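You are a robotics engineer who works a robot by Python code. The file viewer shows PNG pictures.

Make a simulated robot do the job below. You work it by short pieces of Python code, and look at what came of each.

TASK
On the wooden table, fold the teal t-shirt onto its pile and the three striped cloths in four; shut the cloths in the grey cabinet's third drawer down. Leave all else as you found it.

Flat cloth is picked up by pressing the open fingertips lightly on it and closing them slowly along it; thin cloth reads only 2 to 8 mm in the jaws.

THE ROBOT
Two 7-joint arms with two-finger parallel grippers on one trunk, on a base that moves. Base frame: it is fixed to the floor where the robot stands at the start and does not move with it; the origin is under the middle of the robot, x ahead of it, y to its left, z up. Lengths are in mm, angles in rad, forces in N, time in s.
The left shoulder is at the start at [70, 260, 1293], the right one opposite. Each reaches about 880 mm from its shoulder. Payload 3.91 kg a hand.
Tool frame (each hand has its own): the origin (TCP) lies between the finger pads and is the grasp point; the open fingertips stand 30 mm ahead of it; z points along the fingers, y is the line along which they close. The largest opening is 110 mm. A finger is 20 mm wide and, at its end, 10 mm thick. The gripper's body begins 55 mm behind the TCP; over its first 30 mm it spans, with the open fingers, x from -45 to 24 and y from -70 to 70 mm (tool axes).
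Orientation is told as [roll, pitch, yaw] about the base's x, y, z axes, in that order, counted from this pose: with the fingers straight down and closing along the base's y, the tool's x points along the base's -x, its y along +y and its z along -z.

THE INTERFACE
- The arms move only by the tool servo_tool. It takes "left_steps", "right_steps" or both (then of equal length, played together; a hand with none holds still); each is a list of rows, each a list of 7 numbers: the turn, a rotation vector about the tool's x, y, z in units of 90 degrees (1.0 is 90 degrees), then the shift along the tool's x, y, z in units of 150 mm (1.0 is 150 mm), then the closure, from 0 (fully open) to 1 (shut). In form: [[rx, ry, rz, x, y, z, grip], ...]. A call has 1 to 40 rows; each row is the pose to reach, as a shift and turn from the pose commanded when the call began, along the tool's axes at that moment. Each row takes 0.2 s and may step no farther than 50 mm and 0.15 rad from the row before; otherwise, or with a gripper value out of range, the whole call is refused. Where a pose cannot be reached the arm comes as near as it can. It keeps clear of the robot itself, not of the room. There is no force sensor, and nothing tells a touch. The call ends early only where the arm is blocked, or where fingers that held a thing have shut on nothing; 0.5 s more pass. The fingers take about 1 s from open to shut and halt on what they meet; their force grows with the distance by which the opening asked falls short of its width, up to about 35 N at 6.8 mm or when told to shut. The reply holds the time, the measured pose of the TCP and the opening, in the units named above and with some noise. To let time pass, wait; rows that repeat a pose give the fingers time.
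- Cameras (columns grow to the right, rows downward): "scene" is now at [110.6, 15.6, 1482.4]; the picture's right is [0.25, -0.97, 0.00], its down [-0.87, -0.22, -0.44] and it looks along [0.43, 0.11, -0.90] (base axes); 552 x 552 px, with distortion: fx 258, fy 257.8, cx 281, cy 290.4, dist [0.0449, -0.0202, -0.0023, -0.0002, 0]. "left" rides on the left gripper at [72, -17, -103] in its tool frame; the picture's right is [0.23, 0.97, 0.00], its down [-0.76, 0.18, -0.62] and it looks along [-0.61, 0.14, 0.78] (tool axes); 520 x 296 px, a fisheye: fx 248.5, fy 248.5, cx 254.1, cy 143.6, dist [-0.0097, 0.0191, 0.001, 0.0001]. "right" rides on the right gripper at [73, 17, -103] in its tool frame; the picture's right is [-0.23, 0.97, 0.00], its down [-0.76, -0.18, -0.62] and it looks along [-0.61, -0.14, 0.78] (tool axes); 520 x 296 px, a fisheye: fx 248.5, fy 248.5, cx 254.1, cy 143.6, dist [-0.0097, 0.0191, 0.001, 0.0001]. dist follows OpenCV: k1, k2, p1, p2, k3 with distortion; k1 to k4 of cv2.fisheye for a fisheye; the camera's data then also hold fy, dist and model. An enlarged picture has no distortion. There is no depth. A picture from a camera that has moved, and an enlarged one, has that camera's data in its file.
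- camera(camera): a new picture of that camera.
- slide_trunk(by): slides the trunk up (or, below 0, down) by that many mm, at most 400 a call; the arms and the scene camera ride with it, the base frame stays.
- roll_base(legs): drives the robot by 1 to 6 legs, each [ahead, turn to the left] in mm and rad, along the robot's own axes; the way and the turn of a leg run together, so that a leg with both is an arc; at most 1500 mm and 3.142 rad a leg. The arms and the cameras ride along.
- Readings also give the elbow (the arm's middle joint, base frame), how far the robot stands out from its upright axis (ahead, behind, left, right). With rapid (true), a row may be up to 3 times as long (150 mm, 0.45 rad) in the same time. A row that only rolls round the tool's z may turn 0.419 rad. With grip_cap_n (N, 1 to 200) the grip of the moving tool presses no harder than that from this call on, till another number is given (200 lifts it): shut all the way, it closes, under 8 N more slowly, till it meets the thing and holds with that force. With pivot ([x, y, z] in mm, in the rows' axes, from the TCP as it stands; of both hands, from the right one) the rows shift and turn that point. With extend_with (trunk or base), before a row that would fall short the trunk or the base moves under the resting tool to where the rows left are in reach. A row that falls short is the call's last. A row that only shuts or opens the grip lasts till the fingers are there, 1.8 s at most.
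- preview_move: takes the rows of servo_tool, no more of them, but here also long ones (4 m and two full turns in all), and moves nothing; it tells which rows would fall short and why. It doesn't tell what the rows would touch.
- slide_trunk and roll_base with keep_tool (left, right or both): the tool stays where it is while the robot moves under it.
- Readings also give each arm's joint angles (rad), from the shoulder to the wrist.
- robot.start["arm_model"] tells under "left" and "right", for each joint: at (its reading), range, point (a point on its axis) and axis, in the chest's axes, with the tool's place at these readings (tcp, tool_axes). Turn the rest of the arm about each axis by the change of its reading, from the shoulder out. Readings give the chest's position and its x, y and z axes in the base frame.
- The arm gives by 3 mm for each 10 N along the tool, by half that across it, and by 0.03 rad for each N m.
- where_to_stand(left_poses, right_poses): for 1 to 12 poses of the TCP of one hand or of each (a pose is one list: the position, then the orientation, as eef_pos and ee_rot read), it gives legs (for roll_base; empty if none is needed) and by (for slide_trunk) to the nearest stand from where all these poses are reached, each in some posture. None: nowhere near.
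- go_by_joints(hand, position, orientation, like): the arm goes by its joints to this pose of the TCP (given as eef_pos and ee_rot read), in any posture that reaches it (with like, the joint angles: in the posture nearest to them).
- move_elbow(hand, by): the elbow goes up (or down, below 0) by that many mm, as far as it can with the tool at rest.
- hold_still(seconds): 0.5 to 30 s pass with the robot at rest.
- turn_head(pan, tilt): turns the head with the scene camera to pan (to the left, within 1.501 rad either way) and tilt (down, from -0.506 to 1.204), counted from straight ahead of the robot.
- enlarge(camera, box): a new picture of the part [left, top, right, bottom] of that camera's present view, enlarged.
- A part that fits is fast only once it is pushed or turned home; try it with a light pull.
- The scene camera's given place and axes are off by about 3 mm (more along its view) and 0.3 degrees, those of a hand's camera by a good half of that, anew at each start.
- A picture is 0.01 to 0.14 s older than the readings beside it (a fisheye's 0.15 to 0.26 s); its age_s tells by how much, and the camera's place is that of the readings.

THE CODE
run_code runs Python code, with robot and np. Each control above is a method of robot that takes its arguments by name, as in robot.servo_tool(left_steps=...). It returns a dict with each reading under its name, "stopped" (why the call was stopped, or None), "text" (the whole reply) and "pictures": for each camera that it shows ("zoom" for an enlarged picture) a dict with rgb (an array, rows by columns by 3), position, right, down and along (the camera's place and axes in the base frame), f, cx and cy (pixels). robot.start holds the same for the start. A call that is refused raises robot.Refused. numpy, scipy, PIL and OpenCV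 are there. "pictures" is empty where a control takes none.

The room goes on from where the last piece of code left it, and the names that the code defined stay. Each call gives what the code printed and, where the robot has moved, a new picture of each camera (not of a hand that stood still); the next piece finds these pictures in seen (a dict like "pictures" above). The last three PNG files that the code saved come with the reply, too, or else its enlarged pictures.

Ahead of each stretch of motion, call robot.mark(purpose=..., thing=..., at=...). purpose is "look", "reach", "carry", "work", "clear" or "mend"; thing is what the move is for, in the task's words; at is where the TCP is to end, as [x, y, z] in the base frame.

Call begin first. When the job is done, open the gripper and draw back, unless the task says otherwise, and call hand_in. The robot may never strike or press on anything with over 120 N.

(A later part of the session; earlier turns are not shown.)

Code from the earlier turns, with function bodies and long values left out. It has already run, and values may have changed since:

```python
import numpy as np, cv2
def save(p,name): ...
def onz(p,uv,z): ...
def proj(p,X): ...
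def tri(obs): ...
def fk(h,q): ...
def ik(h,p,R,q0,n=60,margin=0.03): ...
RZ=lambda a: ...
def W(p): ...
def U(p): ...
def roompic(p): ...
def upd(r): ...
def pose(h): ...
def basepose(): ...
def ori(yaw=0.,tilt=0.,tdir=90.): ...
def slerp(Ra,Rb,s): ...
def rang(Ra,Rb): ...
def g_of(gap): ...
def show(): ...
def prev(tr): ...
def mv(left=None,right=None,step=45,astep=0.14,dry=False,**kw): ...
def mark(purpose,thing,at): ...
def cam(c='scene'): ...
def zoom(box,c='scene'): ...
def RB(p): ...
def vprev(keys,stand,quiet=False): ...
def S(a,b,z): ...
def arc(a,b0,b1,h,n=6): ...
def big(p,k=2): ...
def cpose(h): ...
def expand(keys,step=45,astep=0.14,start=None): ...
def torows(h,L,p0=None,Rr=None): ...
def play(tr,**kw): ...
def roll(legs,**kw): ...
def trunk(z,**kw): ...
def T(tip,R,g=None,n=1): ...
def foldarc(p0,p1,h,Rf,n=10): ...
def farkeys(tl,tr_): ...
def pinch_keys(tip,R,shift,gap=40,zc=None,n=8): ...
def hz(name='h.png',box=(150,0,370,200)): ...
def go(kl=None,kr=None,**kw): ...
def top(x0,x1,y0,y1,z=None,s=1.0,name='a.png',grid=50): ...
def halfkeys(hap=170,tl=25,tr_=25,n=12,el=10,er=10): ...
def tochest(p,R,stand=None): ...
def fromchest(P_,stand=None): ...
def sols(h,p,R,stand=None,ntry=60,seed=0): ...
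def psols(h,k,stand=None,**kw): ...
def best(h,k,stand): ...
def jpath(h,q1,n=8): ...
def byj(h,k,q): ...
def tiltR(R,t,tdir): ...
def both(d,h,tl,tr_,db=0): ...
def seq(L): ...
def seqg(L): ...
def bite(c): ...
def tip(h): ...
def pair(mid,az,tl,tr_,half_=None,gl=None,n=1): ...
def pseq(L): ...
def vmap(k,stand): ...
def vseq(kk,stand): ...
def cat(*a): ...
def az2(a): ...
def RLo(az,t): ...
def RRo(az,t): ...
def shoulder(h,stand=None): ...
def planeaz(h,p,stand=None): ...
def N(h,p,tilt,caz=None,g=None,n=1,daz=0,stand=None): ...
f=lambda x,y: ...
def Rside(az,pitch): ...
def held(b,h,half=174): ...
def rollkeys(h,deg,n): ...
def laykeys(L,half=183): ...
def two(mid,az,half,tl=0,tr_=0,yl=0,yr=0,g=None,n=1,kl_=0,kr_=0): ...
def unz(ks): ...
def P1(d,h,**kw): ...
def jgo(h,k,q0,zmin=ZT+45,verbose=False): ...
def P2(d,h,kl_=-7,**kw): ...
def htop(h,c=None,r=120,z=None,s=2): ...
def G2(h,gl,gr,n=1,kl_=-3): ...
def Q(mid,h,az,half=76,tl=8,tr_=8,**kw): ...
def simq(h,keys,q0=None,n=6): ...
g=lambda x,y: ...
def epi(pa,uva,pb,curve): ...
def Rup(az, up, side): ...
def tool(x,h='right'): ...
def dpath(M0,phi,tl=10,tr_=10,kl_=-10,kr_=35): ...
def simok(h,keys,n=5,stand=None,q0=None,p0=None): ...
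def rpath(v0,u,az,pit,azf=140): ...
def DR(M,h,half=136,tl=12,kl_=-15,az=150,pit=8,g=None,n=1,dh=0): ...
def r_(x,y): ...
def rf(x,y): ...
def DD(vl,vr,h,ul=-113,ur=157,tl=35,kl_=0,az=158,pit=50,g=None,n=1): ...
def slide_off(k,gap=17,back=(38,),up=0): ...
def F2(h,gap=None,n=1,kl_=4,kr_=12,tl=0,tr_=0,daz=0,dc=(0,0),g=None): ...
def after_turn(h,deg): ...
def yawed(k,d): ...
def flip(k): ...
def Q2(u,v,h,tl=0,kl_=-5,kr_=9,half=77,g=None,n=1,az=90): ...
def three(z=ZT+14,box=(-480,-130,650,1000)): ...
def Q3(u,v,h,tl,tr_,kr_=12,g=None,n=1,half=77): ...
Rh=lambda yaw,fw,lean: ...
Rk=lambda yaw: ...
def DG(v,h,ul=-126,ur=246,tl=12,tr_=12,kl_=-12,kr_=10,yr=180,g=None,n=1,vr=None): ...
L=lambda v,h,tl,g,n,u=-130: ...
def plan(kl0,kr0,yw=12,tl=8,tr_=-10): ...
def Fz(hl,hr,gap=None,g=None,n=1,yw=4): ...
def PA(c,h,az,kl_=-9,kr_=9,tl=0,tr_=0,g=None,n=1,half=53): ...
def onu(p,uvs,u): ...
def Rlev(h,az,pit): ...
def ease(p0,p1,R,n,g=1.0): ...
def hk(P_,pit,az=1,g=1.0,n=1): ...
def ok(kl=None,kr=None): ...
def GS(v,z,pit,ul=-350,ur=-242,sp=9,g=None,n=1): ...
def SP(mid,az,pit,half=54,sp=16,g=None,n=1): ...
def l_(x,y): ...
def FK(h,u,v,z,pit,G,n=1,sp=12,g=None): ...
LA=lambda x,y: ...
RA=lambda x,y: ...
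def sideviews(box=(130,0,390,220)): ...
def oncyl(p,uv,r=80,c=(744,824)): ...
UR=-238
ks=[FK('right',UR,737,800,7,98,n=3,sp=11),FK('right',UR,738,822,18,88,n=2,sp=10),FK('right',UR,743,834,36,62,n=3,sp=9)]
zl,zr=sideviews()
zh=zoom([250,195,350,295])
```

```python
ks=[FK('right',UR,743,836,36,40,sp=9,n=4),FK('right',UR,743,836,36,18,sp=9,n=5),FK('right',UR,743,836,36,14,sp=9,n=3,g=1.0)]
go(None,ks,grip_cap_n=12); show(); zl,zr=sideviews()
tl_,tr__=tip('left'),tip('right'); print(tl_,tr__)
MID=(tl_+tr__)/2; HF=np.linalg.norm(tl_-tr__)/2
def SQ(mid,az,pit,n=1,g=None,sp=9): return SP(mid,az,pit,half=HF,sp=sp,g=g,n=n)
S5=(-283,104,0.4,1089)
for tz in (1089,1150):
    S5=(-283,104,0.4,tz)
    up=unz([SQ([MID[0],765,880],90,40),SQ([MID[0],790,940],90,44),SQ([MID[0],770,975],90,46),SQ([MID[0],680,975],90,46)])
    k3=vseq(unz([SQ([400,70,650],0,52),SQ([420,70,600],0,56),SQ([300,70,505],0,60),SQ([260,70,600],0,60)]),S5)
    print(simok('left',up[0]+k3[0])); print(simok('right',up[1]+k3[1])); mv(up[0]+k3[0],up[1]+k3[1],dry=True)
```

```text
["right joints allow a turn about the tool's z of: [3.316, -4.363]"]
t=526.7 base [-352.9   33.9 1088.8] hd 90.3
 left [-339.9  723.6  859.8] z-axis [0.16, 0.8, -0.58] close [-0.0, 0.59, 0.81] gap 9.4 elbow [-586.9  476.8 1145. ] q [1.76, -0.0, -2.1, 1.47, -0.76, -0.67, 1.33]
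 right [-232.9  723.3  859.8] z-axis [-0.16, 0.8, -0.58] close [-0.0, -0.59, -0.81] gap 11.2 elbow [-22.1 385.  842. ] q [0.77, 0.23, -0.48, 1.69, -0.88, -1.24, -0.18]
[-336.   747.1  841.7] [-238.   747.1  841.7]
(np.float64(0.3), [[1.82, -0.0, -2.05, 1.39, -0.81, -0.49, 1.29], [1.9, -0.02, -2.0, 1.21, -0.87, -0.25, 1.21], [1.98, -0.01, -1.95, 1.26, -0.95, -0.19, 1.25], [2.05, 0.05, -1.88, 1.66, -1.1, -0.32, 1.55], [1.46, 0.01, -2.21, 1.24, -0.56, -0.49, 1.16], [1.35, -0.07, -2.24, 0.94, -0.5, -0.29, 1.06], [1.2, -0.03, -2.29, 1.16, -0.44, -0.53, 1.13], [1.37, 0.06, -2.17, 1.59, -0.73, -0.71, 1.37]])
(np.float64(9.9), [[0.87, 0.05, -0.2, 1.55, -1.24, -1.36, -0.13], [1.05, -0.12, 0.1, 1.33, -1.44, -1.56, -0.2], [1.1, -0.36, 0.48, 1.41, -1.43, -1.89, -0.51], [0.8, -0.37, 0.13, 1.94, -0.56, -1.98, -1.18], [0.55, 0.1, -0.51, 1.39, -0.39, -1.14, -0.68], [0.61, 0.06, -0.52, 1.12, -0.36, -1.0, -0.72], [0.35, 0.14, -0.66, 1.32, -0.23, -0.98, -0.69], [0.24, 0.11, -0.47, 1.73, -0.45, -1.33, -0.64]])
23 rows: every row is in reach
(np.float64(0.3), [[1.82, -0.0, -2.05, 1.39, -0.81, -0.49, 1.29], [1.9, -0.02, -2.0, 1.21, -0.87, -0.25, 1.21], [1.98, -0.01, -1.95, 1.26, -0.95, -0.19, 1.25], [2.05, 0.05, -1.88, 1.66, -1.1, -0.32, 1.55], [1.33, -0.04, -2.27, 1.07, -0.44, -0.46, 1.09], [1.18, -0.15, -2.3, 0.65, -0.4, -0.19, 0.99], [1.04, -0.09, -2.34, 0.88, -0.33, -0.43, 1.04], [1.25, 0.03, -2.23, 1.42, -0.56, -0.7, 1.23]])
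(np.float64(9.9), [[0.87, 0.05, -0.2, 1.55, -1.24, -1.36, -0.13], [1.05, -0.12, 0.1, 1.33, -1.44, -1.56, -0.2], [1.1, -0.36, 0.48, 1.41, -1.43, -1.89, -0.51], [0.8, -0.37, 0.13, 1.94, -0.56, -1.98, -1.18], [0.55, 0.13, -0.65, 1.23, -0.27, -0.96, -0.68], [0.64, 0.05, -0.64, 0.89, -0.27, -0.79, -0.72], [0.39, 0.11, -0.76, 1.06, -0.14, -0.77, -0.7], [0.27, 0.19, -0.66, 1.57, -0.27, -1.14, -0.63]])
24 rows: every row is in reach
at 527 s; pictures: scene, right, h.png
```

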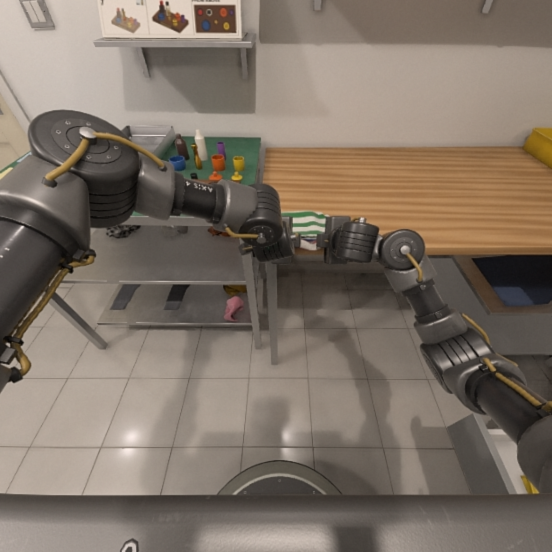

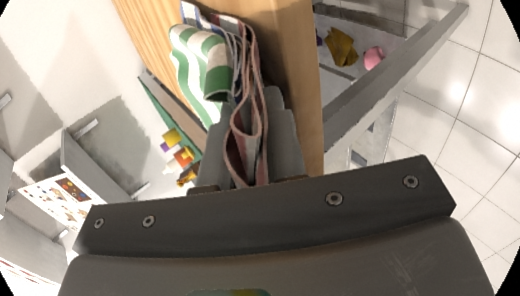

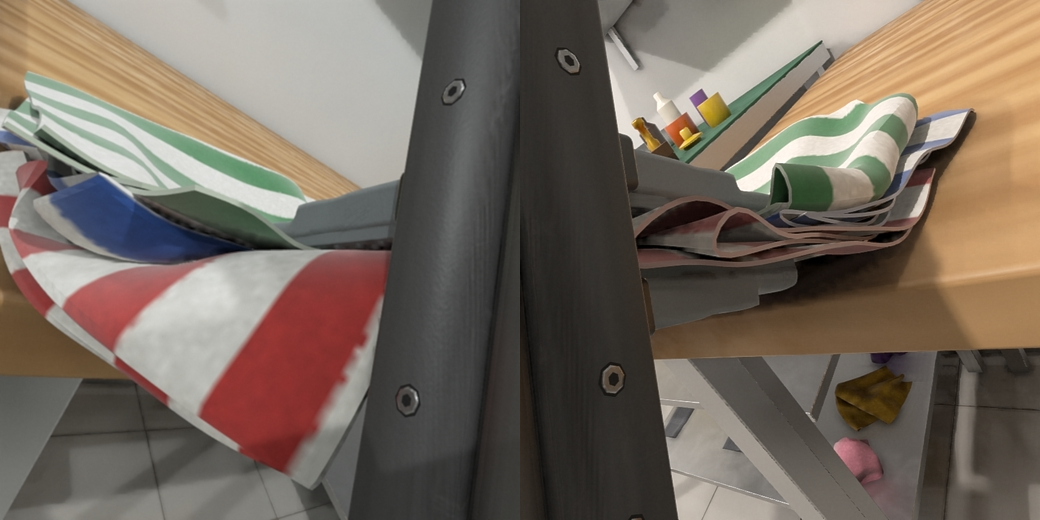

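```python
import inspect
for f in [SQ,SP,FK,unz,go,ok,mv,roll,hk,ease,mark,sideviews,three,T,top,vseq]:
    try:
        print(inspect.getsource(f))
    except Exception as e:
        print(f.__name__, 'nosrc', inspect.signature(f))
print(MID,HF)
show()
p=cam('scene'); save(p['rgb'],'s.png')
zl,zr=sideviews()
```

```text
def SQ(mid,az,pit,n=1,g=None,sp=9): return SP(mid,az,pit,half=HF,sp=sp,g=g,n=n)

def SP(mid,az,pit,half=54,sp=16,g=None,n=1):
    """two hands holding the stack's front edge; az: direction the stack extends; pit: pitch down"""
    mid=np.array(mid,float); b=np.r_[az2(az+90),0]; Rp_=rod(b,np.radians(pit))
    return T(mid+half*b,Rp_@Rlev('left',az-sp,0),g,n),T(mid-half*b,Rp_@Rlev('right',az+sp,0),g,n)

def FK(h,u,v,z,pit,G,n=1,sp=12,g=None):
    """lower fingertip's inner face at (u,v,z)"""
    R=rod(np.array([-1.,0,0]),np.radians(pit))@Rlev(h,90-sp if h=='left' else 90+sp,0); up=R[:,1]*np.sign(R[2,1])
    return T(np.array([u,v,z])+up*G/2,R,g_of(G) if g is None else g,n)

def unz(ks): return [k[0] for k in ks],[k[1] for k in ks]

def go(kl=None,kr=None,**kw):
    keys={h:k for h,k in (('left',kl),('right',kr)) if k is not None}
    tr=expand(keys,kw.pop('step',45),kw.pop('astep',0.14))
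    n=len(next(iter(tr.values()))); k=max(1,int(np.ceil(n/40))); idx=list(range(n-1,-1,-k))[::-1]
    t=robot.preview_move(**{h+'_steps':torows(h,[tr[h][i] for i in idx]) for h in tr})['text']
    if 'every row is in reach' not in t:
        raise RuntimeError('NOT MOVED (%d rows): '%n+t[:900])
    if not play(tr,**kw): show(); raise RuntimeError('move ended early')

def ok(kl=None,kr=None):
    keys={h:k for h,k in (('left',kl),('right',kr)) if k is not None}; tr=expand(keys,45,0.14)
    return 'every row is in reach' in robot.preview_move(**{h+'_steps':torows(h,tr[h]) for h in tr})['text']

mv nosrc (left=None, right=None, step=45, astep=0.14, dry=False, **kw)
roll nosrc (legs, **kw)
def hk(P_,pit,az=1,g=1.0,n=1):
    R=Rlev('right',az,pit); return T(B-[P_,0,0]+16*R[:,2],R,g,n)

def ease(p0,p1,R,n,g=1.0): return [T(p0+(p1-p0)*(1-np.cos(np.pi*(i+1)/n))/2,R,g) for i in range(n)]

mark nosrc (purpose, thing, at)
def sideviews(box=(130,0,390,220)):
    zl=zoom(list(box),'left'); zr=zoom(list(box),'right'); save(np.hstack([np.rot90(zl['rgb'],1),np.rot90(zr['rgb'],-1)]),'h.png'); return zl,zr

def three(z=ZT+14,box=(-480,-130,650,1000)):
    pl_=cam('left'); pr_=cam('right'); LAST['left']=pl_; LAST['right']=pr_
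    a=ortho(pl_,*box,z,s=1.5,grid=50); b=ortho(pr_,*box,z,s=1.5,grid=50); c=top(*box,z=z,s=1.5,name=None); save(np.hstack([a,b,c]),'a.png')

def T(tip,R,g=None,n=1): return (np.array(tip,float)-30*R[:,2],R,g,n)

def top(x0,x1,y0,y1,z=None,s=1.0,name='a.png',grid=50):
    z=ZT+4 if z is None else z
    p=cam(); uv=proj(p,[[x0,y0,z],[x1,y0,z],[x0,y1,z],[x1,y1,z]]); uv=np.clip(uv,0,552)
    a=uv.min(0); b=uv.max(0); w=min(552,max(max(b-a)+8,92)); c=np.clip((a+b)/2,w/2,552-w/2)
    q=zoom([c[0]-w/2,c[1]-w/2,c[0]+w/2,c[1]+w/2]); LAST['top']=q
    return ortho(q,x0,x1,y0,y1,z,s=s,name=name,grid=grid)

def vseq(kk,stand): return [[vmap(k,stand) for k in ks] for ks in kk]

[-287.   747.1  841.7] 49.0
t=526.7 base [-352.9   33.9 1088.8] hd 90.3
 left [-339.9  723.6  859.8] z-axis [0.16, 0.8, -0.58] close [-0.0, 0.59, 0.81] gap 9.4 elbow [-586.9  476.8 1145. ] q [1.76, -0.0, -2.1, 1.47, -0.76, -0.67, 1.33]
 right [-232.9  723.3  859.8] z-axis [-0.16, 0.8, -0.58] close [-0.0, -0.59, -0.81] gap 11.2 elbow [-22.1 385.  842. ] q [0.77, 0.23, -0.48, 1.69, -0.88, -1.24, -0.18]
at 527 s; pictures: s.png, h.png
```

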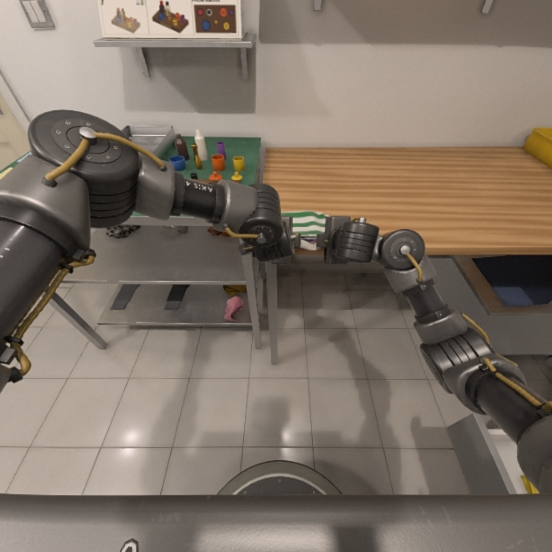

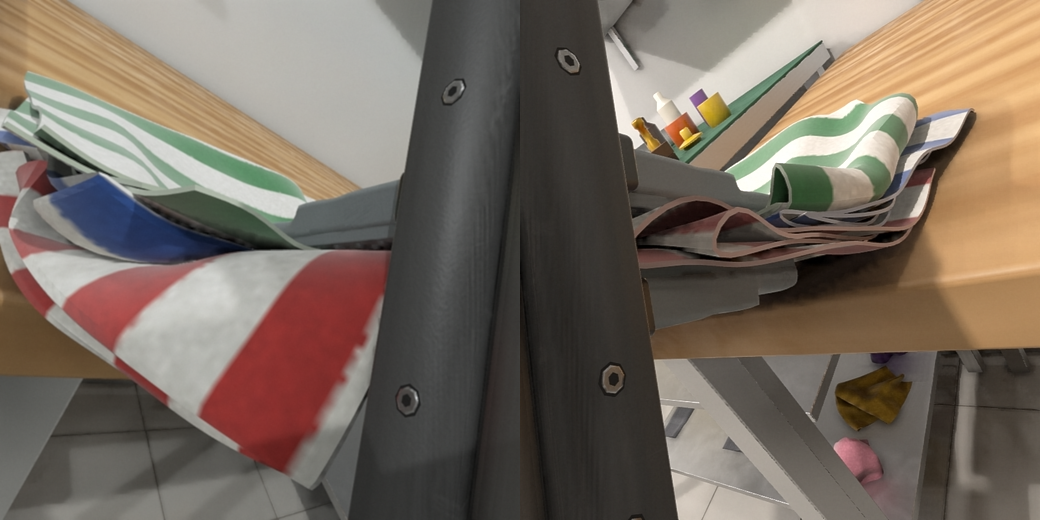

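```python
mark('carry','three striped cloths',[MID[0],770,975])
kl,kr=unz([SQ([MID[0],765,880],90,40,n=2),SQ([MID[0],790,940],90,44,n=3),SQ([MID[0],775,975],90,46,n=2)])
go(kl,kr,step=22,astep=0.07)
show()
p=cam('scene'); z=zoom([220,130,400,310],'scene'); save(z['rgb'],'s.png')
zl,zr=sideviews((100,0,420,296))
```

```text
["left joints allow a turn about the tool's z of: [4.538, -5.061]", "right joints allow a turn about the tool's z of: [0.349, -2.443]"]
t=529.2 base [-353.    34.2 1088.9] hd 90.3
 left [-340.3  754.4  996.6] z-axis [0.16, 0.69, -0.71] close [-0.0, 0.72, 0.7] gap 9.4 elbow [-582.   454.4 1228. ] q [1.98, -0.01, -1.96, 1.25, -0.93, -0.18, 1.24]
 right [-233.2  754.3  996.3] z-axis [-0.15, 0.69, -0.71] close [-0.0, -0.72, -0.69] gap 11.2 elbow [-198.8  435.1  932. ] q [1.05, -0.3, 0.32, 1.45, -1.15, -1.82, -0.66]
at 530 s; pictures: scene, right, left, s.png, h.png
```

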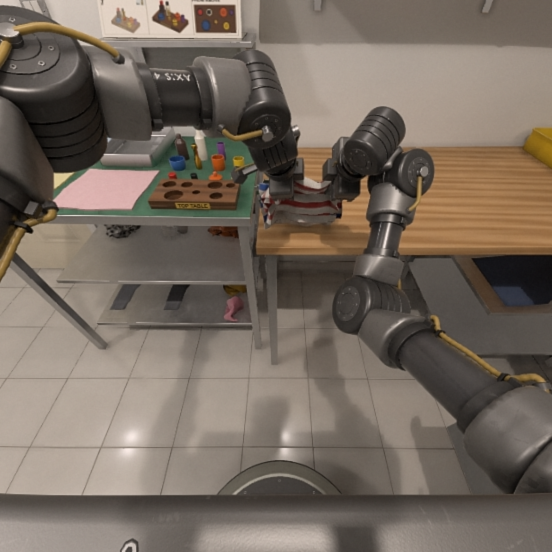

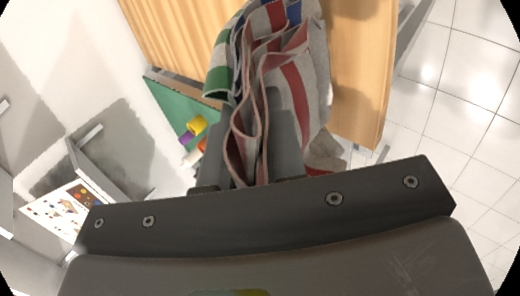

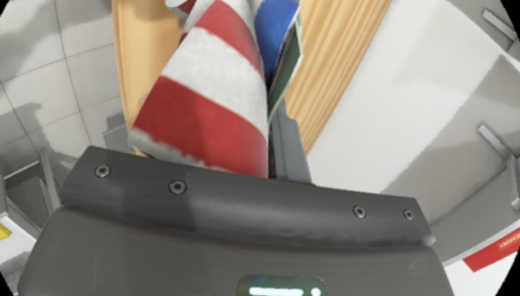

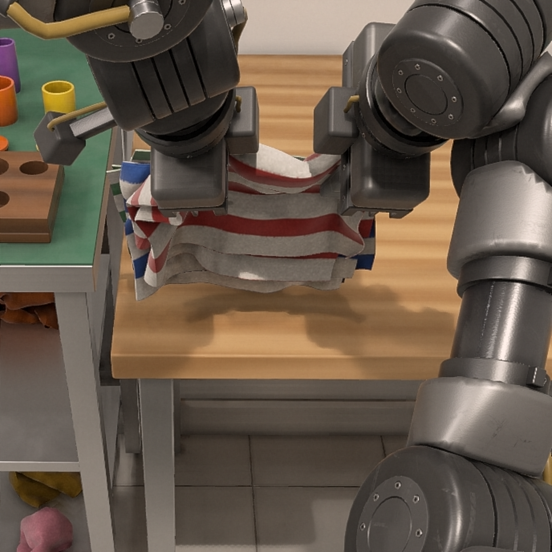

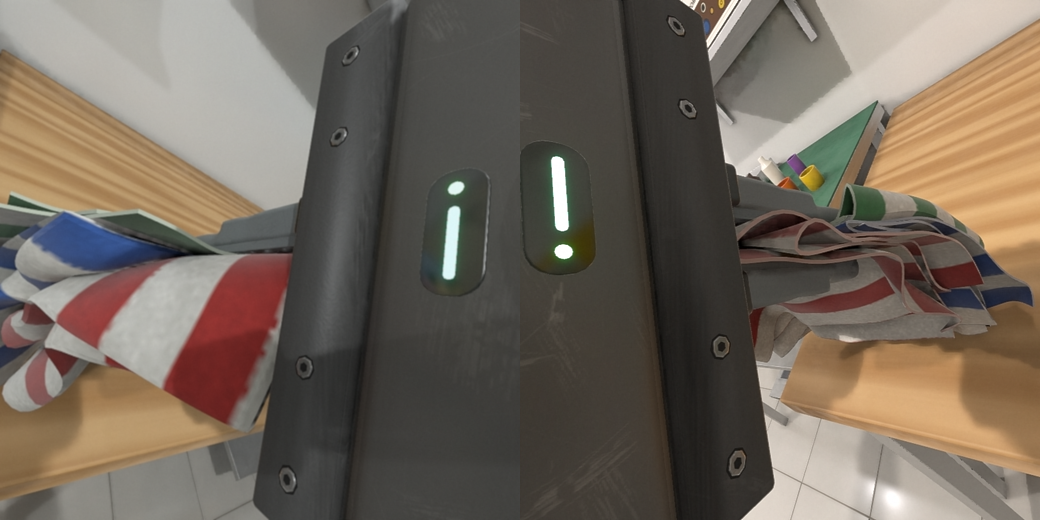

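```python
show()
mark('carry','three striped cloths',[385,70,975])
kl,kr=unz([SQ([MID[0],700,975],90,46,n=4)])
go(kl,kr,step=22,astep=0.07)
r=roll([[110,-np.pi/2]])
show()
p=cam('scene'); save(p['rgb'],'s.png')
zl,zr=sideviews((100,0,420,296))
```

```text
t=529.2 base [-353.    34.2 1088.9] hd 90.3
 left [-340.3  754.4  996.6] z-axis [0.16, 0.69, -0.71] close [-0.0, 0.72, 0.7] gap 9.4 elbow [-582.   454.4 1228. ] q [1.98, -0.01, -1.96, 1.25, -0.93, -0.18, 1.24]
 right [-233.2  754.3  996.3] z-axis [-0.15, 0.69, -0.71] close [-0.0, -0.72, -0.69] gap 11.2 elbow [-198.8  435.1  932. ] q [1.05, -0.3, 0.32, 1.45, -1.15, -1.82, -0.66]
off left [ 1.7 -1.   1.2] 0.005
["left joints allow a turn about the tool's z of: [4.712, -1.571]", "right joints allow a turn about the tool's z of: [0.524, -1.745]"]
t=537.8 base [-282.6  106.1 1089.7] hd 1.1
 left [362.7 101.4 997.1] z-axis [0.69, -0.15, -0.71] close [0.72, 0.01, 0.69] gap 9.4 elbow [ 124.9  360.  1252. ] q [2.04, 0.04, -1.91, 1.58, -1.05, -0.29, 1.49]
 right [363.7  -4.7 997.5] z-axis [0.68, 0.16, -0.71] close [-0.72, -0.01, -0.7] gap 11.2 elbow [ 90.2 -92.6 863. ] q [0.84, -0.12, -0.24, 1.88, 0.12, -1.95, -1.43]
at 538 s; pictures: scene, right, left, s.png, h.png
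```

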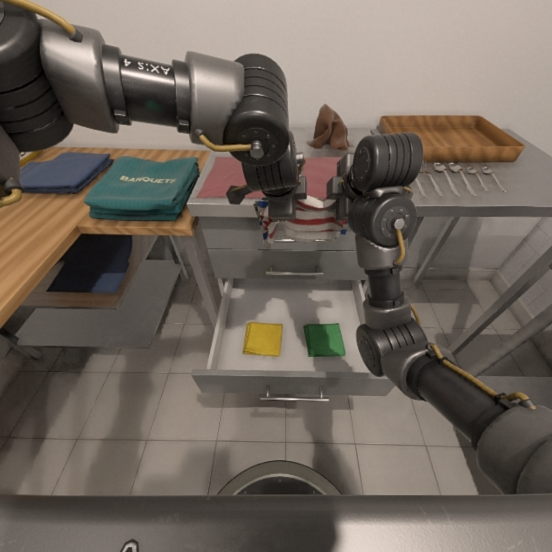

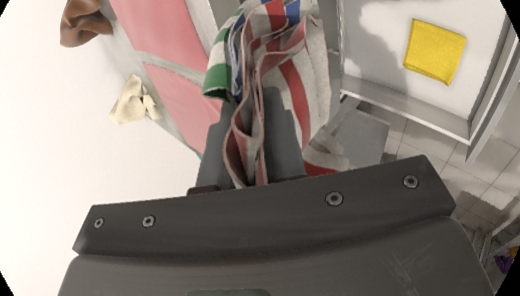

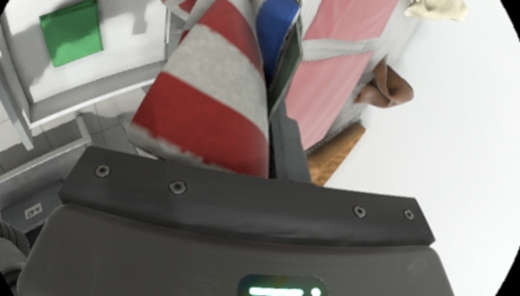

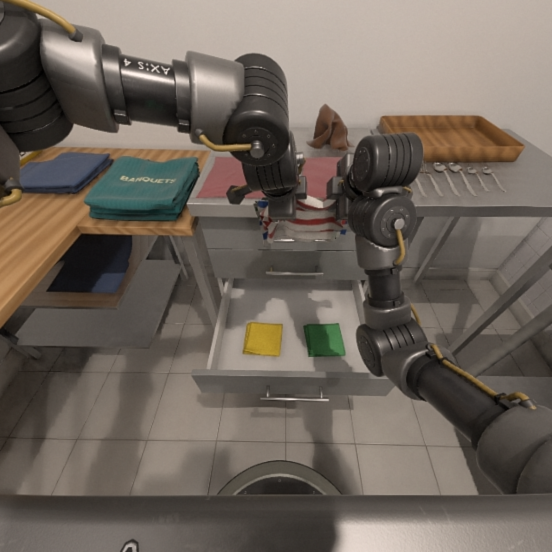

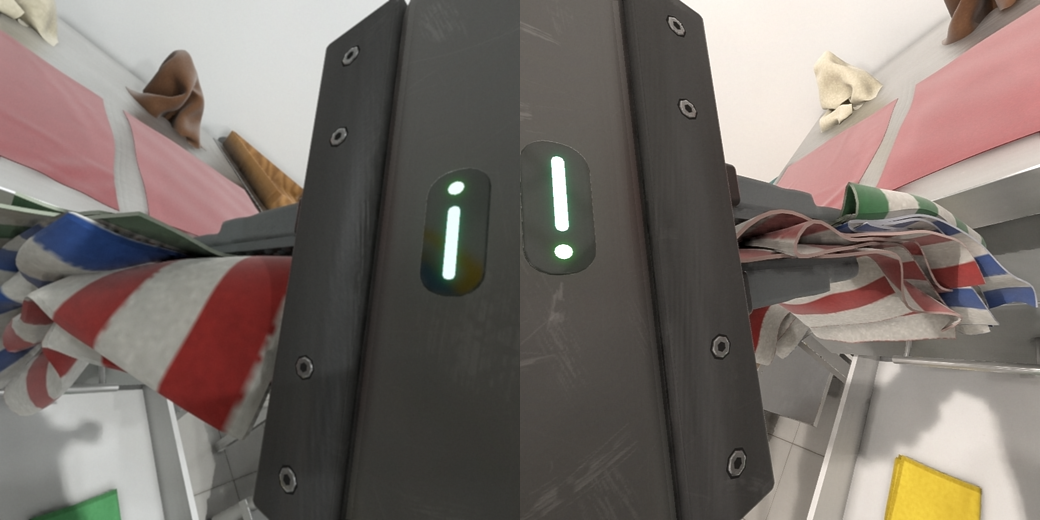

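```python
zd=zoom([185,240,405,420],'scene'); save(zd['rgb'],'a.png')
zs=zoom([245,170,365,260],'scene'); save(zs['rgb'],'b.png')
pr=cam('right'); zr2=zoom([170,0,370,110],'right'); save(zr2['rgb'],'c.png')
print(zd['rgb'].shape,zs['rgb'].shape,zr2['rgb'].shape)
print(tip('left'),tip('right'))
```

```text
(552, 552, 3) (552, 552, 3) (520, 520, 3)
[383.3  96.8 975.7] [384.2   0.2 976.2]
at 539 s; pictures: a.png, b.png, c.png
```

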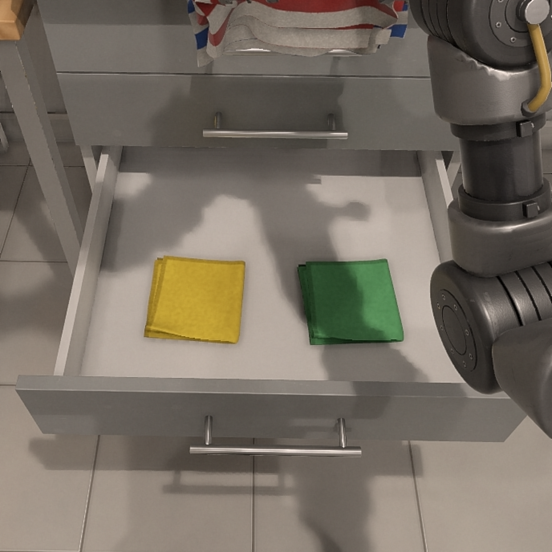

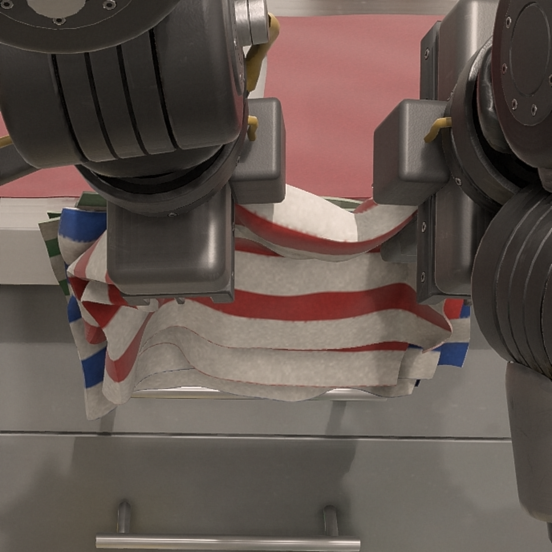

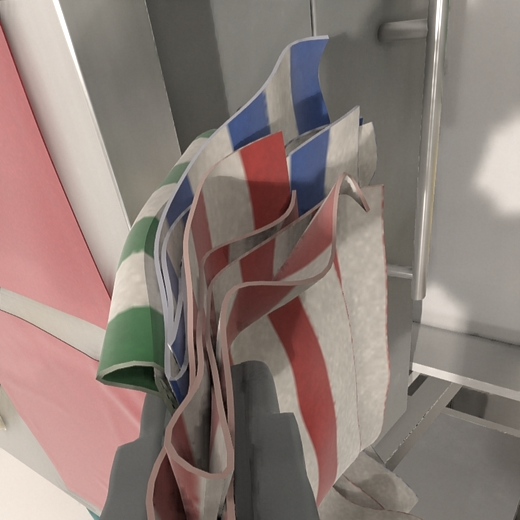

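```python
print('blue corner',tri([(zs,(463,365)),(zr2,(329,37))]))
print('red? corner',tri([(zs,(434,379)),(zr2,(359,106))]))
print('yellow',np.round(onz(zd,[(165,256),(245,262),(238,343),(145,336)],480)))
print('green',np.round(onz(zd,[(298,264),(387,259),(404,341),(310,344)],480)))
print('bar3',np.round(onz(zd,[(190,450),(362,453)],510.5)))
print('bar2',np.round(onz(zd,[(203,133),(347,135)],655)))
print('front top',np.round(onz(zd,[(18,376),(16,389),(470,384),(470,397)],580)))
print('floor back',np.round(onz(zd,[(118,172),(420,177)],470)))
print('front2 bottom',np.round(onu(zd,[(76,146),(450,151)],521)))
```

```text
blue corner (array([409.9, -53.7, 878.3]), [3.4, 3.4])
red? corner (array([400.7, -35.7, 875.8]), [2.6, 2.6])
yellow [[402. 234. 480.]
 [394. 114. 480.]
 [262. 121. 480.]
 [270. 249. 480.]]
green [[ 392.   34.  480.]
 [ 404. -100.  480.]
 [ 269. -106.  480.]
 [ 262.   23.  480.]]
bar3 [[109. 174. 510.]
 [109. -28. 510.]]
bar2 [[490. 174. 655.]
 [490. -26. 655.]]
front top [[ 165.  373.  580.]
 [ 149.  371.  580.]
 [ 165. -147.  580.]
 [ 150. -144.  580.]]
floor back [[ 579.  332.  470.]
 [ 578. -179.  470.]]
front2 bottom [[ 521.  370.  593.]
 [ 521. -189.  594.]]
at 539 s; pictures: none, as the robot has not moved
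```

```python
ks=[SQ([395,68,880],0,48,n=4),SQ([405,70,740],0,51,n=5),SQ([420,70,655],0,53,n=3),SQ([440,70,605],0,54,n=3),SQ([432,70,572],0,54,n=2)]
kl,kr=unz(ks)
rest=[SQ([400,70,535],0,54,n=3),SQ([365,70,510],0,54,n=3),SQ([335,70,499],0,54,n=3)]
a,b=unz(ks+rest); print(ok(a,b))
mark('carry','three striped cloths',[415,70,596])
go(kl,kr,step=32,astep=0.07)
show()
zd=zoom([215,230,385,400],'scene'); save(zd['rgb'],'a.png')
zl,zr=sideviews((100,0,420,296))
```

```text
True
["left joints allow a turn about the tool's z of: [4.189, -4.189]", "right joints allow a turn about the tool's z of: [0.349, -4.189]"]
t=543.2 base [-282.7  105.9 1090.3] hd 1.1
 left [415.6 124.6 596.2] z-axis [0.58, -0.16, -0.8] close [0.81, 0.0, 0.59] gap 9.4 elbow [126.9 306.6 945. ] q [1.22, -0.11, -2.15, 0.72, -0.44, -0.28, 0.87]
 right [415.3  16.5 595.5] z-axis [0.58, 0.16, -0.8] close [-0.81, -0.0, -0.59] gap 11.2 elbow [  5.3 -89.6 782. ] q [0.52, -0.14, -0.19, 1.02, 0.03, -0.91, -1.4]
at 543 s; pictures: scene, right, left, a.png, h.png
```

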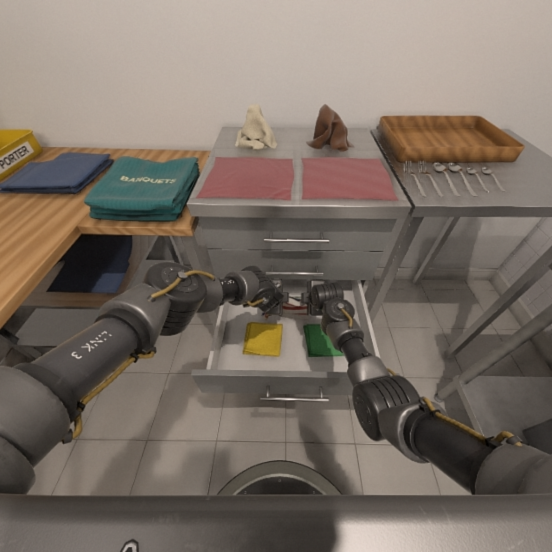

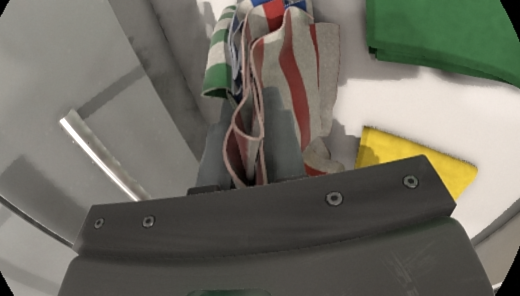

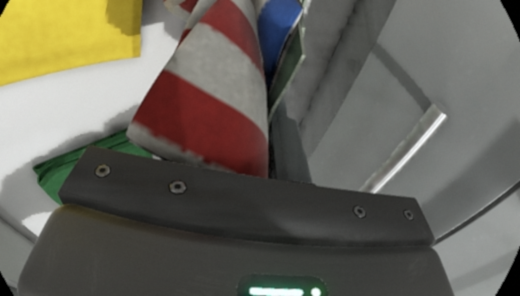

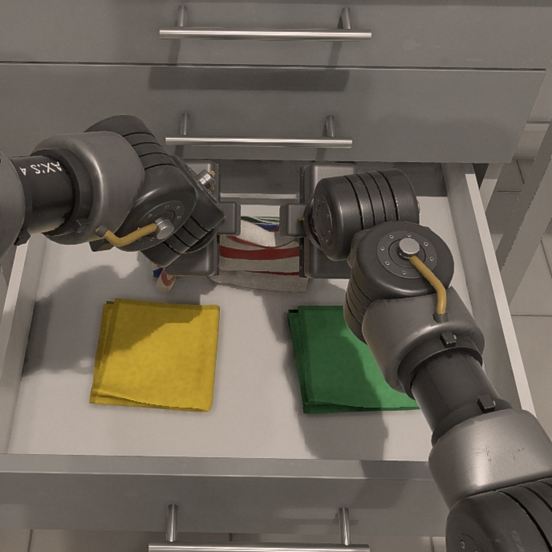

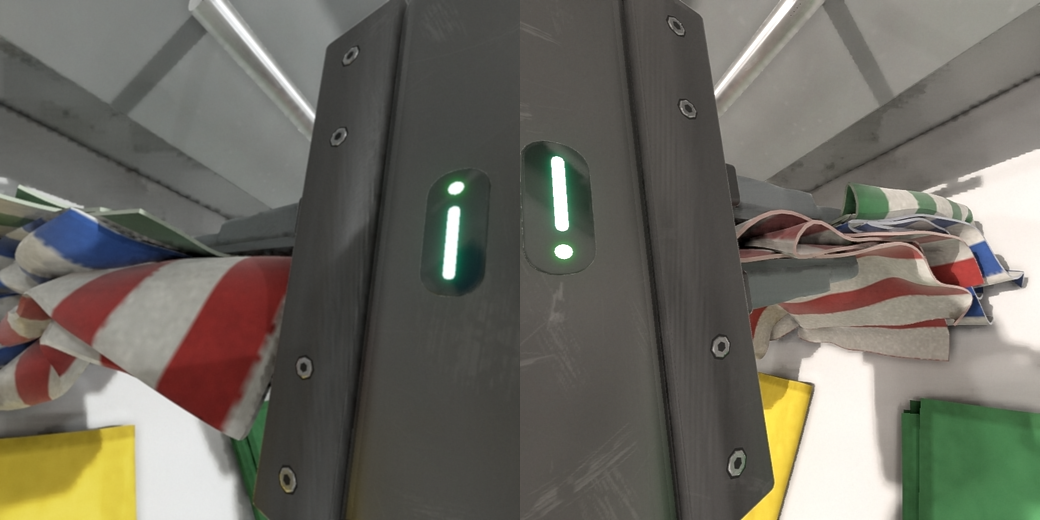

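```python
zs=zoom([255,280,347,345],'scene'); save(zs['rgb'],'a.png')
zr2=zoom([200,0,380,180],'right'); save(np.rot90(zr2['rgb'],-1),'b.png')
zl2=zoom([130,0,330,150],'left'); save(np.rot90(zl2['rgb'],1),'c.png')
```

```text
at 543 s; pictures: a.png, b.png, c.png
```

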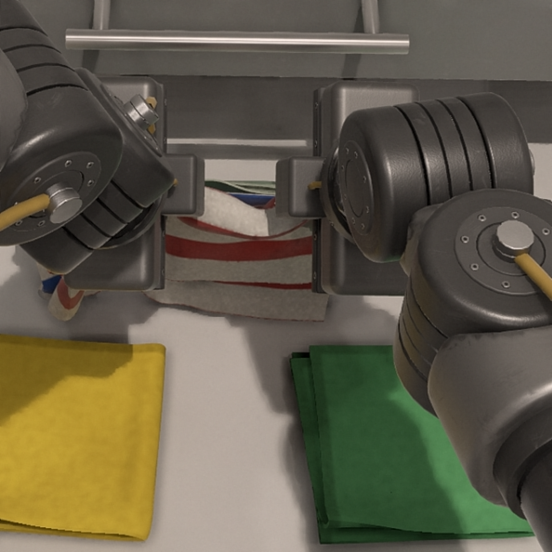

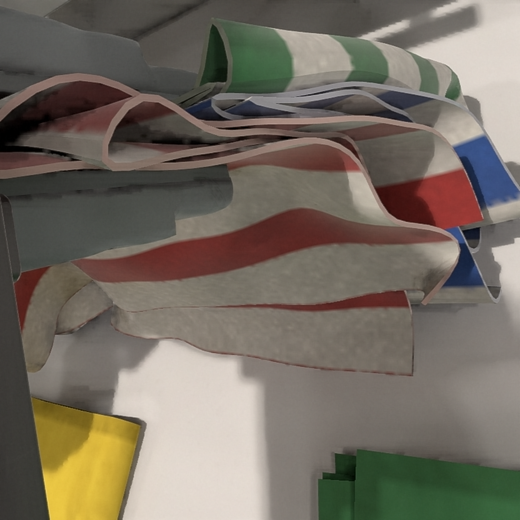

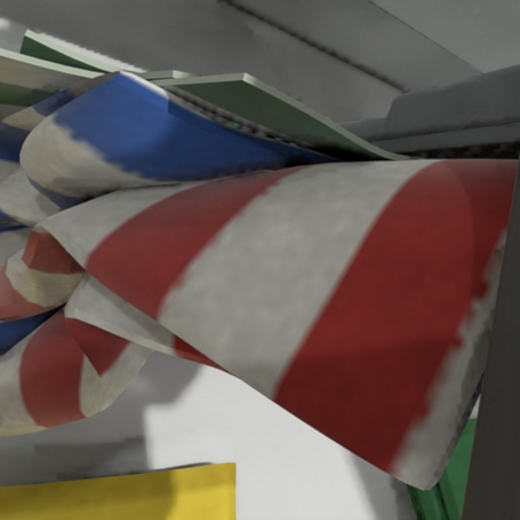

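```python
mark('mend','three striped cloths',[432,70,646])
kl,kr=unz([SQ([440,70,600],0,54,n=2),SQ([450,70,624],0,54,n=2)])
go(kl,kr,step=32,astep=0.07)
show()
zs=zoom([255,265,347,345],'scene'); save(zs['rgb'],'a.png')
zr2=zoom([200,0,380,180],'right'); save(np.rot90(zr2['rgb'],-1),'b.png')
zl2=zoom([130,0,330,150],'left'); save(np.rot90(zl2['rgb'],1),'c.png')
```

```text
["left joints allow a turn about the tool's z of: [4.189, -4.363]", "right joints allow a turn about the tool's z of: [0.349, -4.189]"]
t=544.6 base [-282.7  106.  1090.2] hd 1.1
 left [433.5 124.4 647.7] z-axis [0.58, -0.16, -0.8] close [0.81, 0.0, 0.59] gap 9.4 elbow [141.1 317.1 980. ] q [1.31, -0.08, -2.09, 0.8, -0.53, -0.28, 0.88]
 right [433.2  16.4 647.7] z-axis [0.58, 0.16, -0.8] close [-0.81, -0.0, -0.59] gap 11.2 elbow [ 20.7 -88.5 794. ] q [0.58, -0.14, -0.18, 1.1, 0.01, -1.04, -1.39]
at 545 s; pictures: scene, right, left, a.png, b.png, c.png
```

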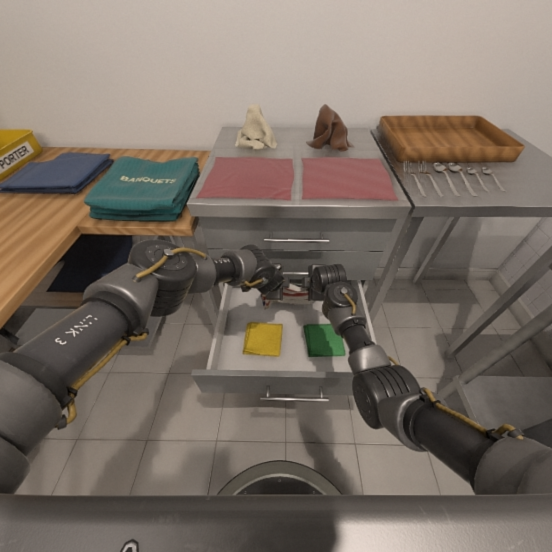

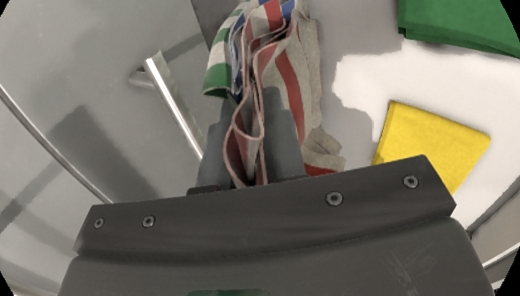

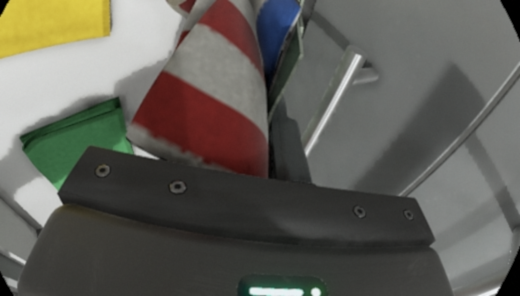

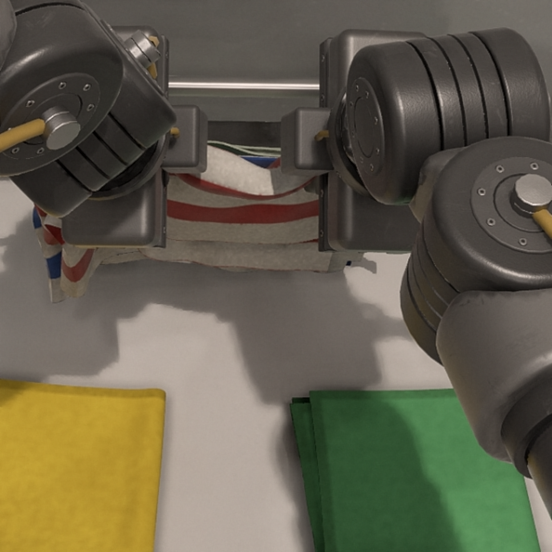

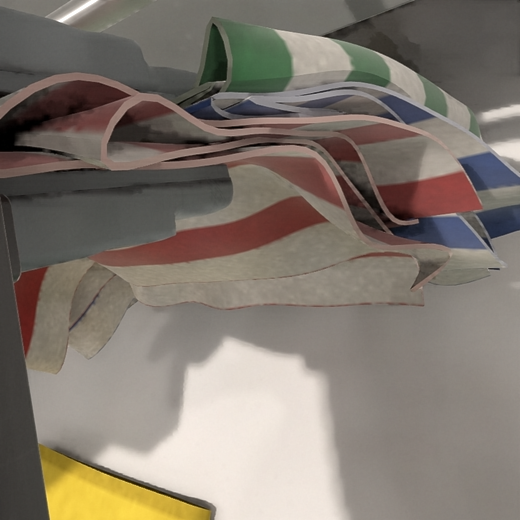

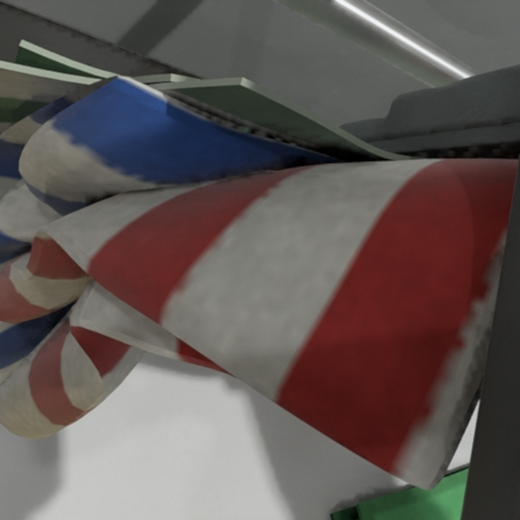

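```python
def rr(x,y,N=520): return (y,N-1-x)   # upright (rot -1) pixel -> original
def ll(x,y,N=520): return (N-1-y,x)
for nm,a_,b_ in [('red hem right',(346,269),(423,304)),('left blue corner',(52,303),(88,358)),('left red',(72,297),(45,373)),('blue right',(364,264),(500,267))]:
    print(nm,tri([(zs,a_),(zr2,rr(*b_))]))
```

```text
red hem right (array([445.8,   1.4, 539.9]), [1.3, 1.3])
left blue corner (array([437.6, 185.4, 507.7]), [3.3, 3.3])
left red (array([417.4, 170.3, 541.8]), [2.7, 2.7])
blue right (array([465.9, -13. , 520.3]), [1.1, 1.1])
at 545 s; pictures: none, as the robot has not moved
```

```python
mark('carry','three striped cloths',[355,70,572])
kl,kr=unz([SQ([457,70,607],0,54,n=1),SQ([445,70,590],0,54,n=1),SQ([420,70,574],0,54,n=2),SQ([400,70,562],0,54,n=1),SQ([372,70,549],0,54,n=2)])
go(kl,kr,step=32,astep=0.07)
show()
zs=zoom([250,270,350,370],'scene'); save(zs['rgb'],'a.png')
zr2=zoom([180,0,400,200],'right'); save(np.rot90(zr2['rgb'],-1),'b.png')
zl2=zoom([110,0,330,170],'left'); save(np.rot90(zl2['rgb'],1),'c.png')
```

```text
["left joints allow a turn about the tool's z of: [4.189, -4.189]", "right joints allow a turn about the tool's z of: [0.0, -4.189]"]
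t=547.3 base [-282.5  106.  1089.3] hd 1.1
 left [355.7 124.5 573.4] z-axis [0.58, -0.16, -0.8] close [0.81, 0.0, 0.59] gap 9.4 elbow [129.1 339.8 940. ] q [1.21, -0.02, -2.15, 1.02, -0.44, -0.5, 0.94]
 right [355.2  16.3 572.5] z-axis [0.58, 0.16, -0.8] close [-0.81, -0.0, -0.59] gap 11.2 elbow [-54.1 -96.6 747. ] q [0.34, -0.12, -0.24, 1.24, 0.07, -0.95, -1.41]
at 548 s; pictures: scene, right, left, a.png, b.png, c.png
```

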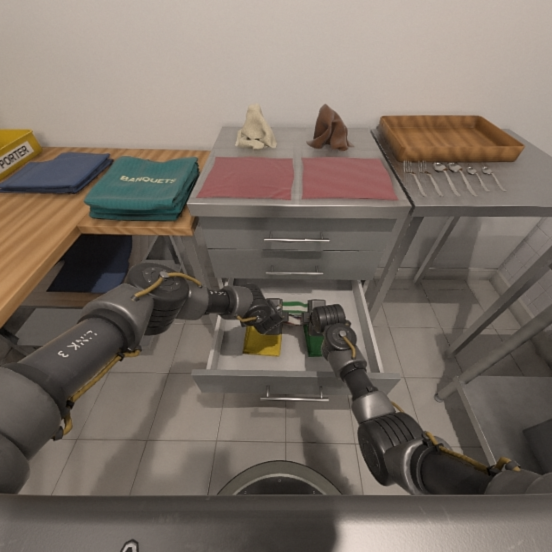

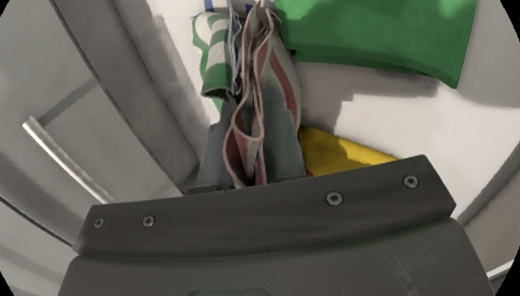

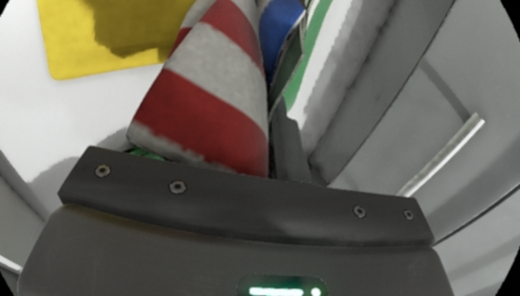

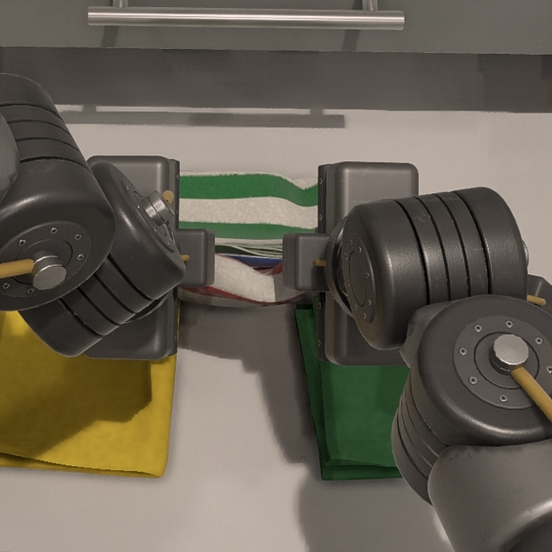

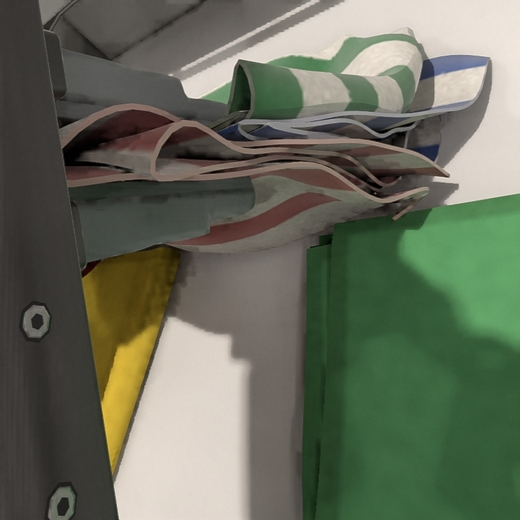

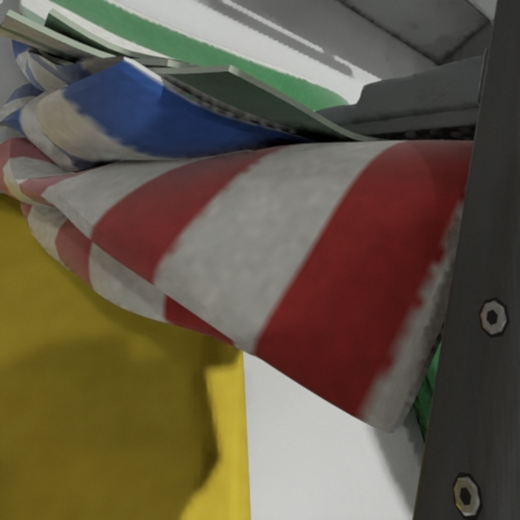

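```python
import cv2
im=zs['rgb'].copy()
for h in ('left','right'):
    P,R=pose(h)[:2]
    for d,col in ((55,(255,0,0)),(85,(0,255,0)),(115,(0,128,255))):
        pts=np.array([P+R@np.array([x,y,-d]) for x,y in ((-45,-70),(24,-70),(24,70),(-45,70))])
        uv=proj(zs,pts).astype(np.int32); cv2.polylines(im,[uv],True,col,1)
save(cv2.resize(im,None,fx=1.6,fy=1.6),'a.png')
```

```text
at 548 s; pictures: a.png
```

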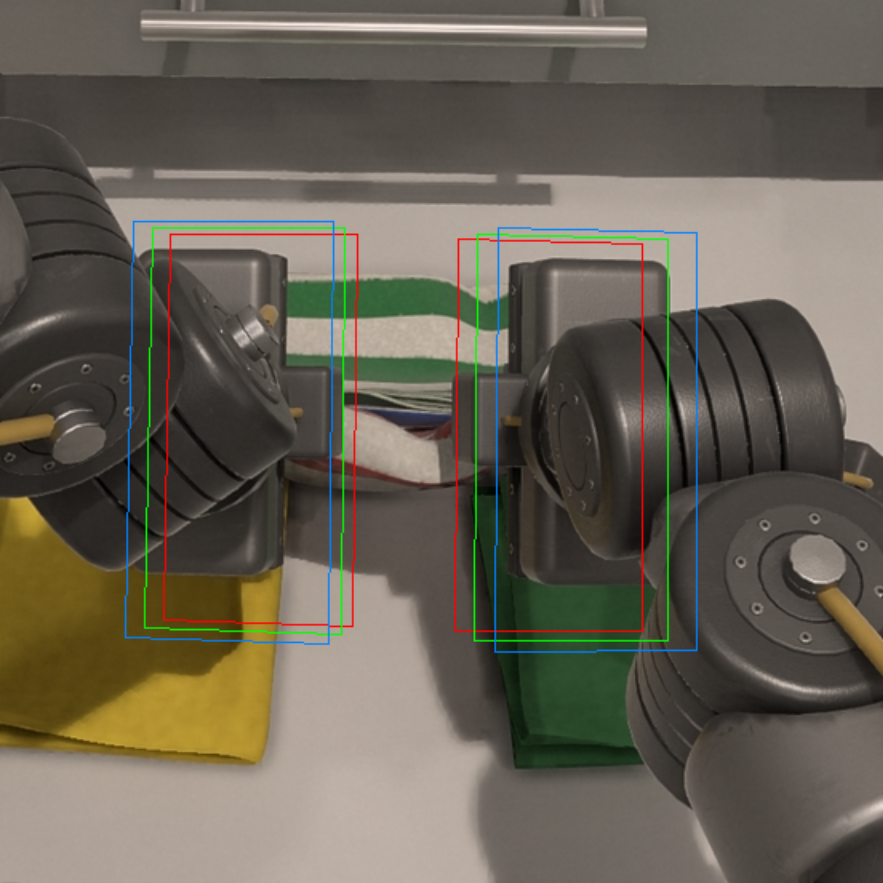

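```python
mark('carry','three striped cloths',[308,70,523])
kl,kr=unz([SQ([348,70,530],0,54,n=2),SQ([331,70,509],0,54,n=2),SQ([325,70,499],0,54,n=1)])
go(kl,kr,step=32,astep=0.07)
show()
zs=zoom([250,280,350,380],'scene'); save(zs['rgb'],'a.png')
zr2=zoom([180,0,400,200],'right'); save(np.rot90(zr2['rgb'],-1),'b.png')
zl2=zoom([110,0,330,170],'left'); save(np.rot90(zl2['rgb'],1),'c.png')
```

```text
off left [1.5 0.9 1.6] 0.007
["left joints allow a turn about the tool's z of: [4.189, -3.84]", "right joints allow a turn about the tool's z of: [0.0, -4.189]"]
t=549.1 base [-283.4  105.9 1089.9] hd 1.2
 left [309.1 124.6 524.6] z-axis [0.59, -0.16, -0.8] close [0.81, 0.0, 0.59] gap 10.1 elbow [109.9 345.5 900. ] q [1.09, -0.01, -2.16, 1.04, -0.34, -0.61, 0.87]
 right [308.1  16.4 524.5] z-axis [0.59, 0.16, -0.79] close [-0.8, -0.0, -0.6] gap 11.9 elbow [-96.4 -99.7 731. ] q [0.22, -0.11, -0.26, 1.25, 0.1, -0.83, -1.43]
at 549 s; pictures: scene, right, left, a.png, b.png, c.png
```

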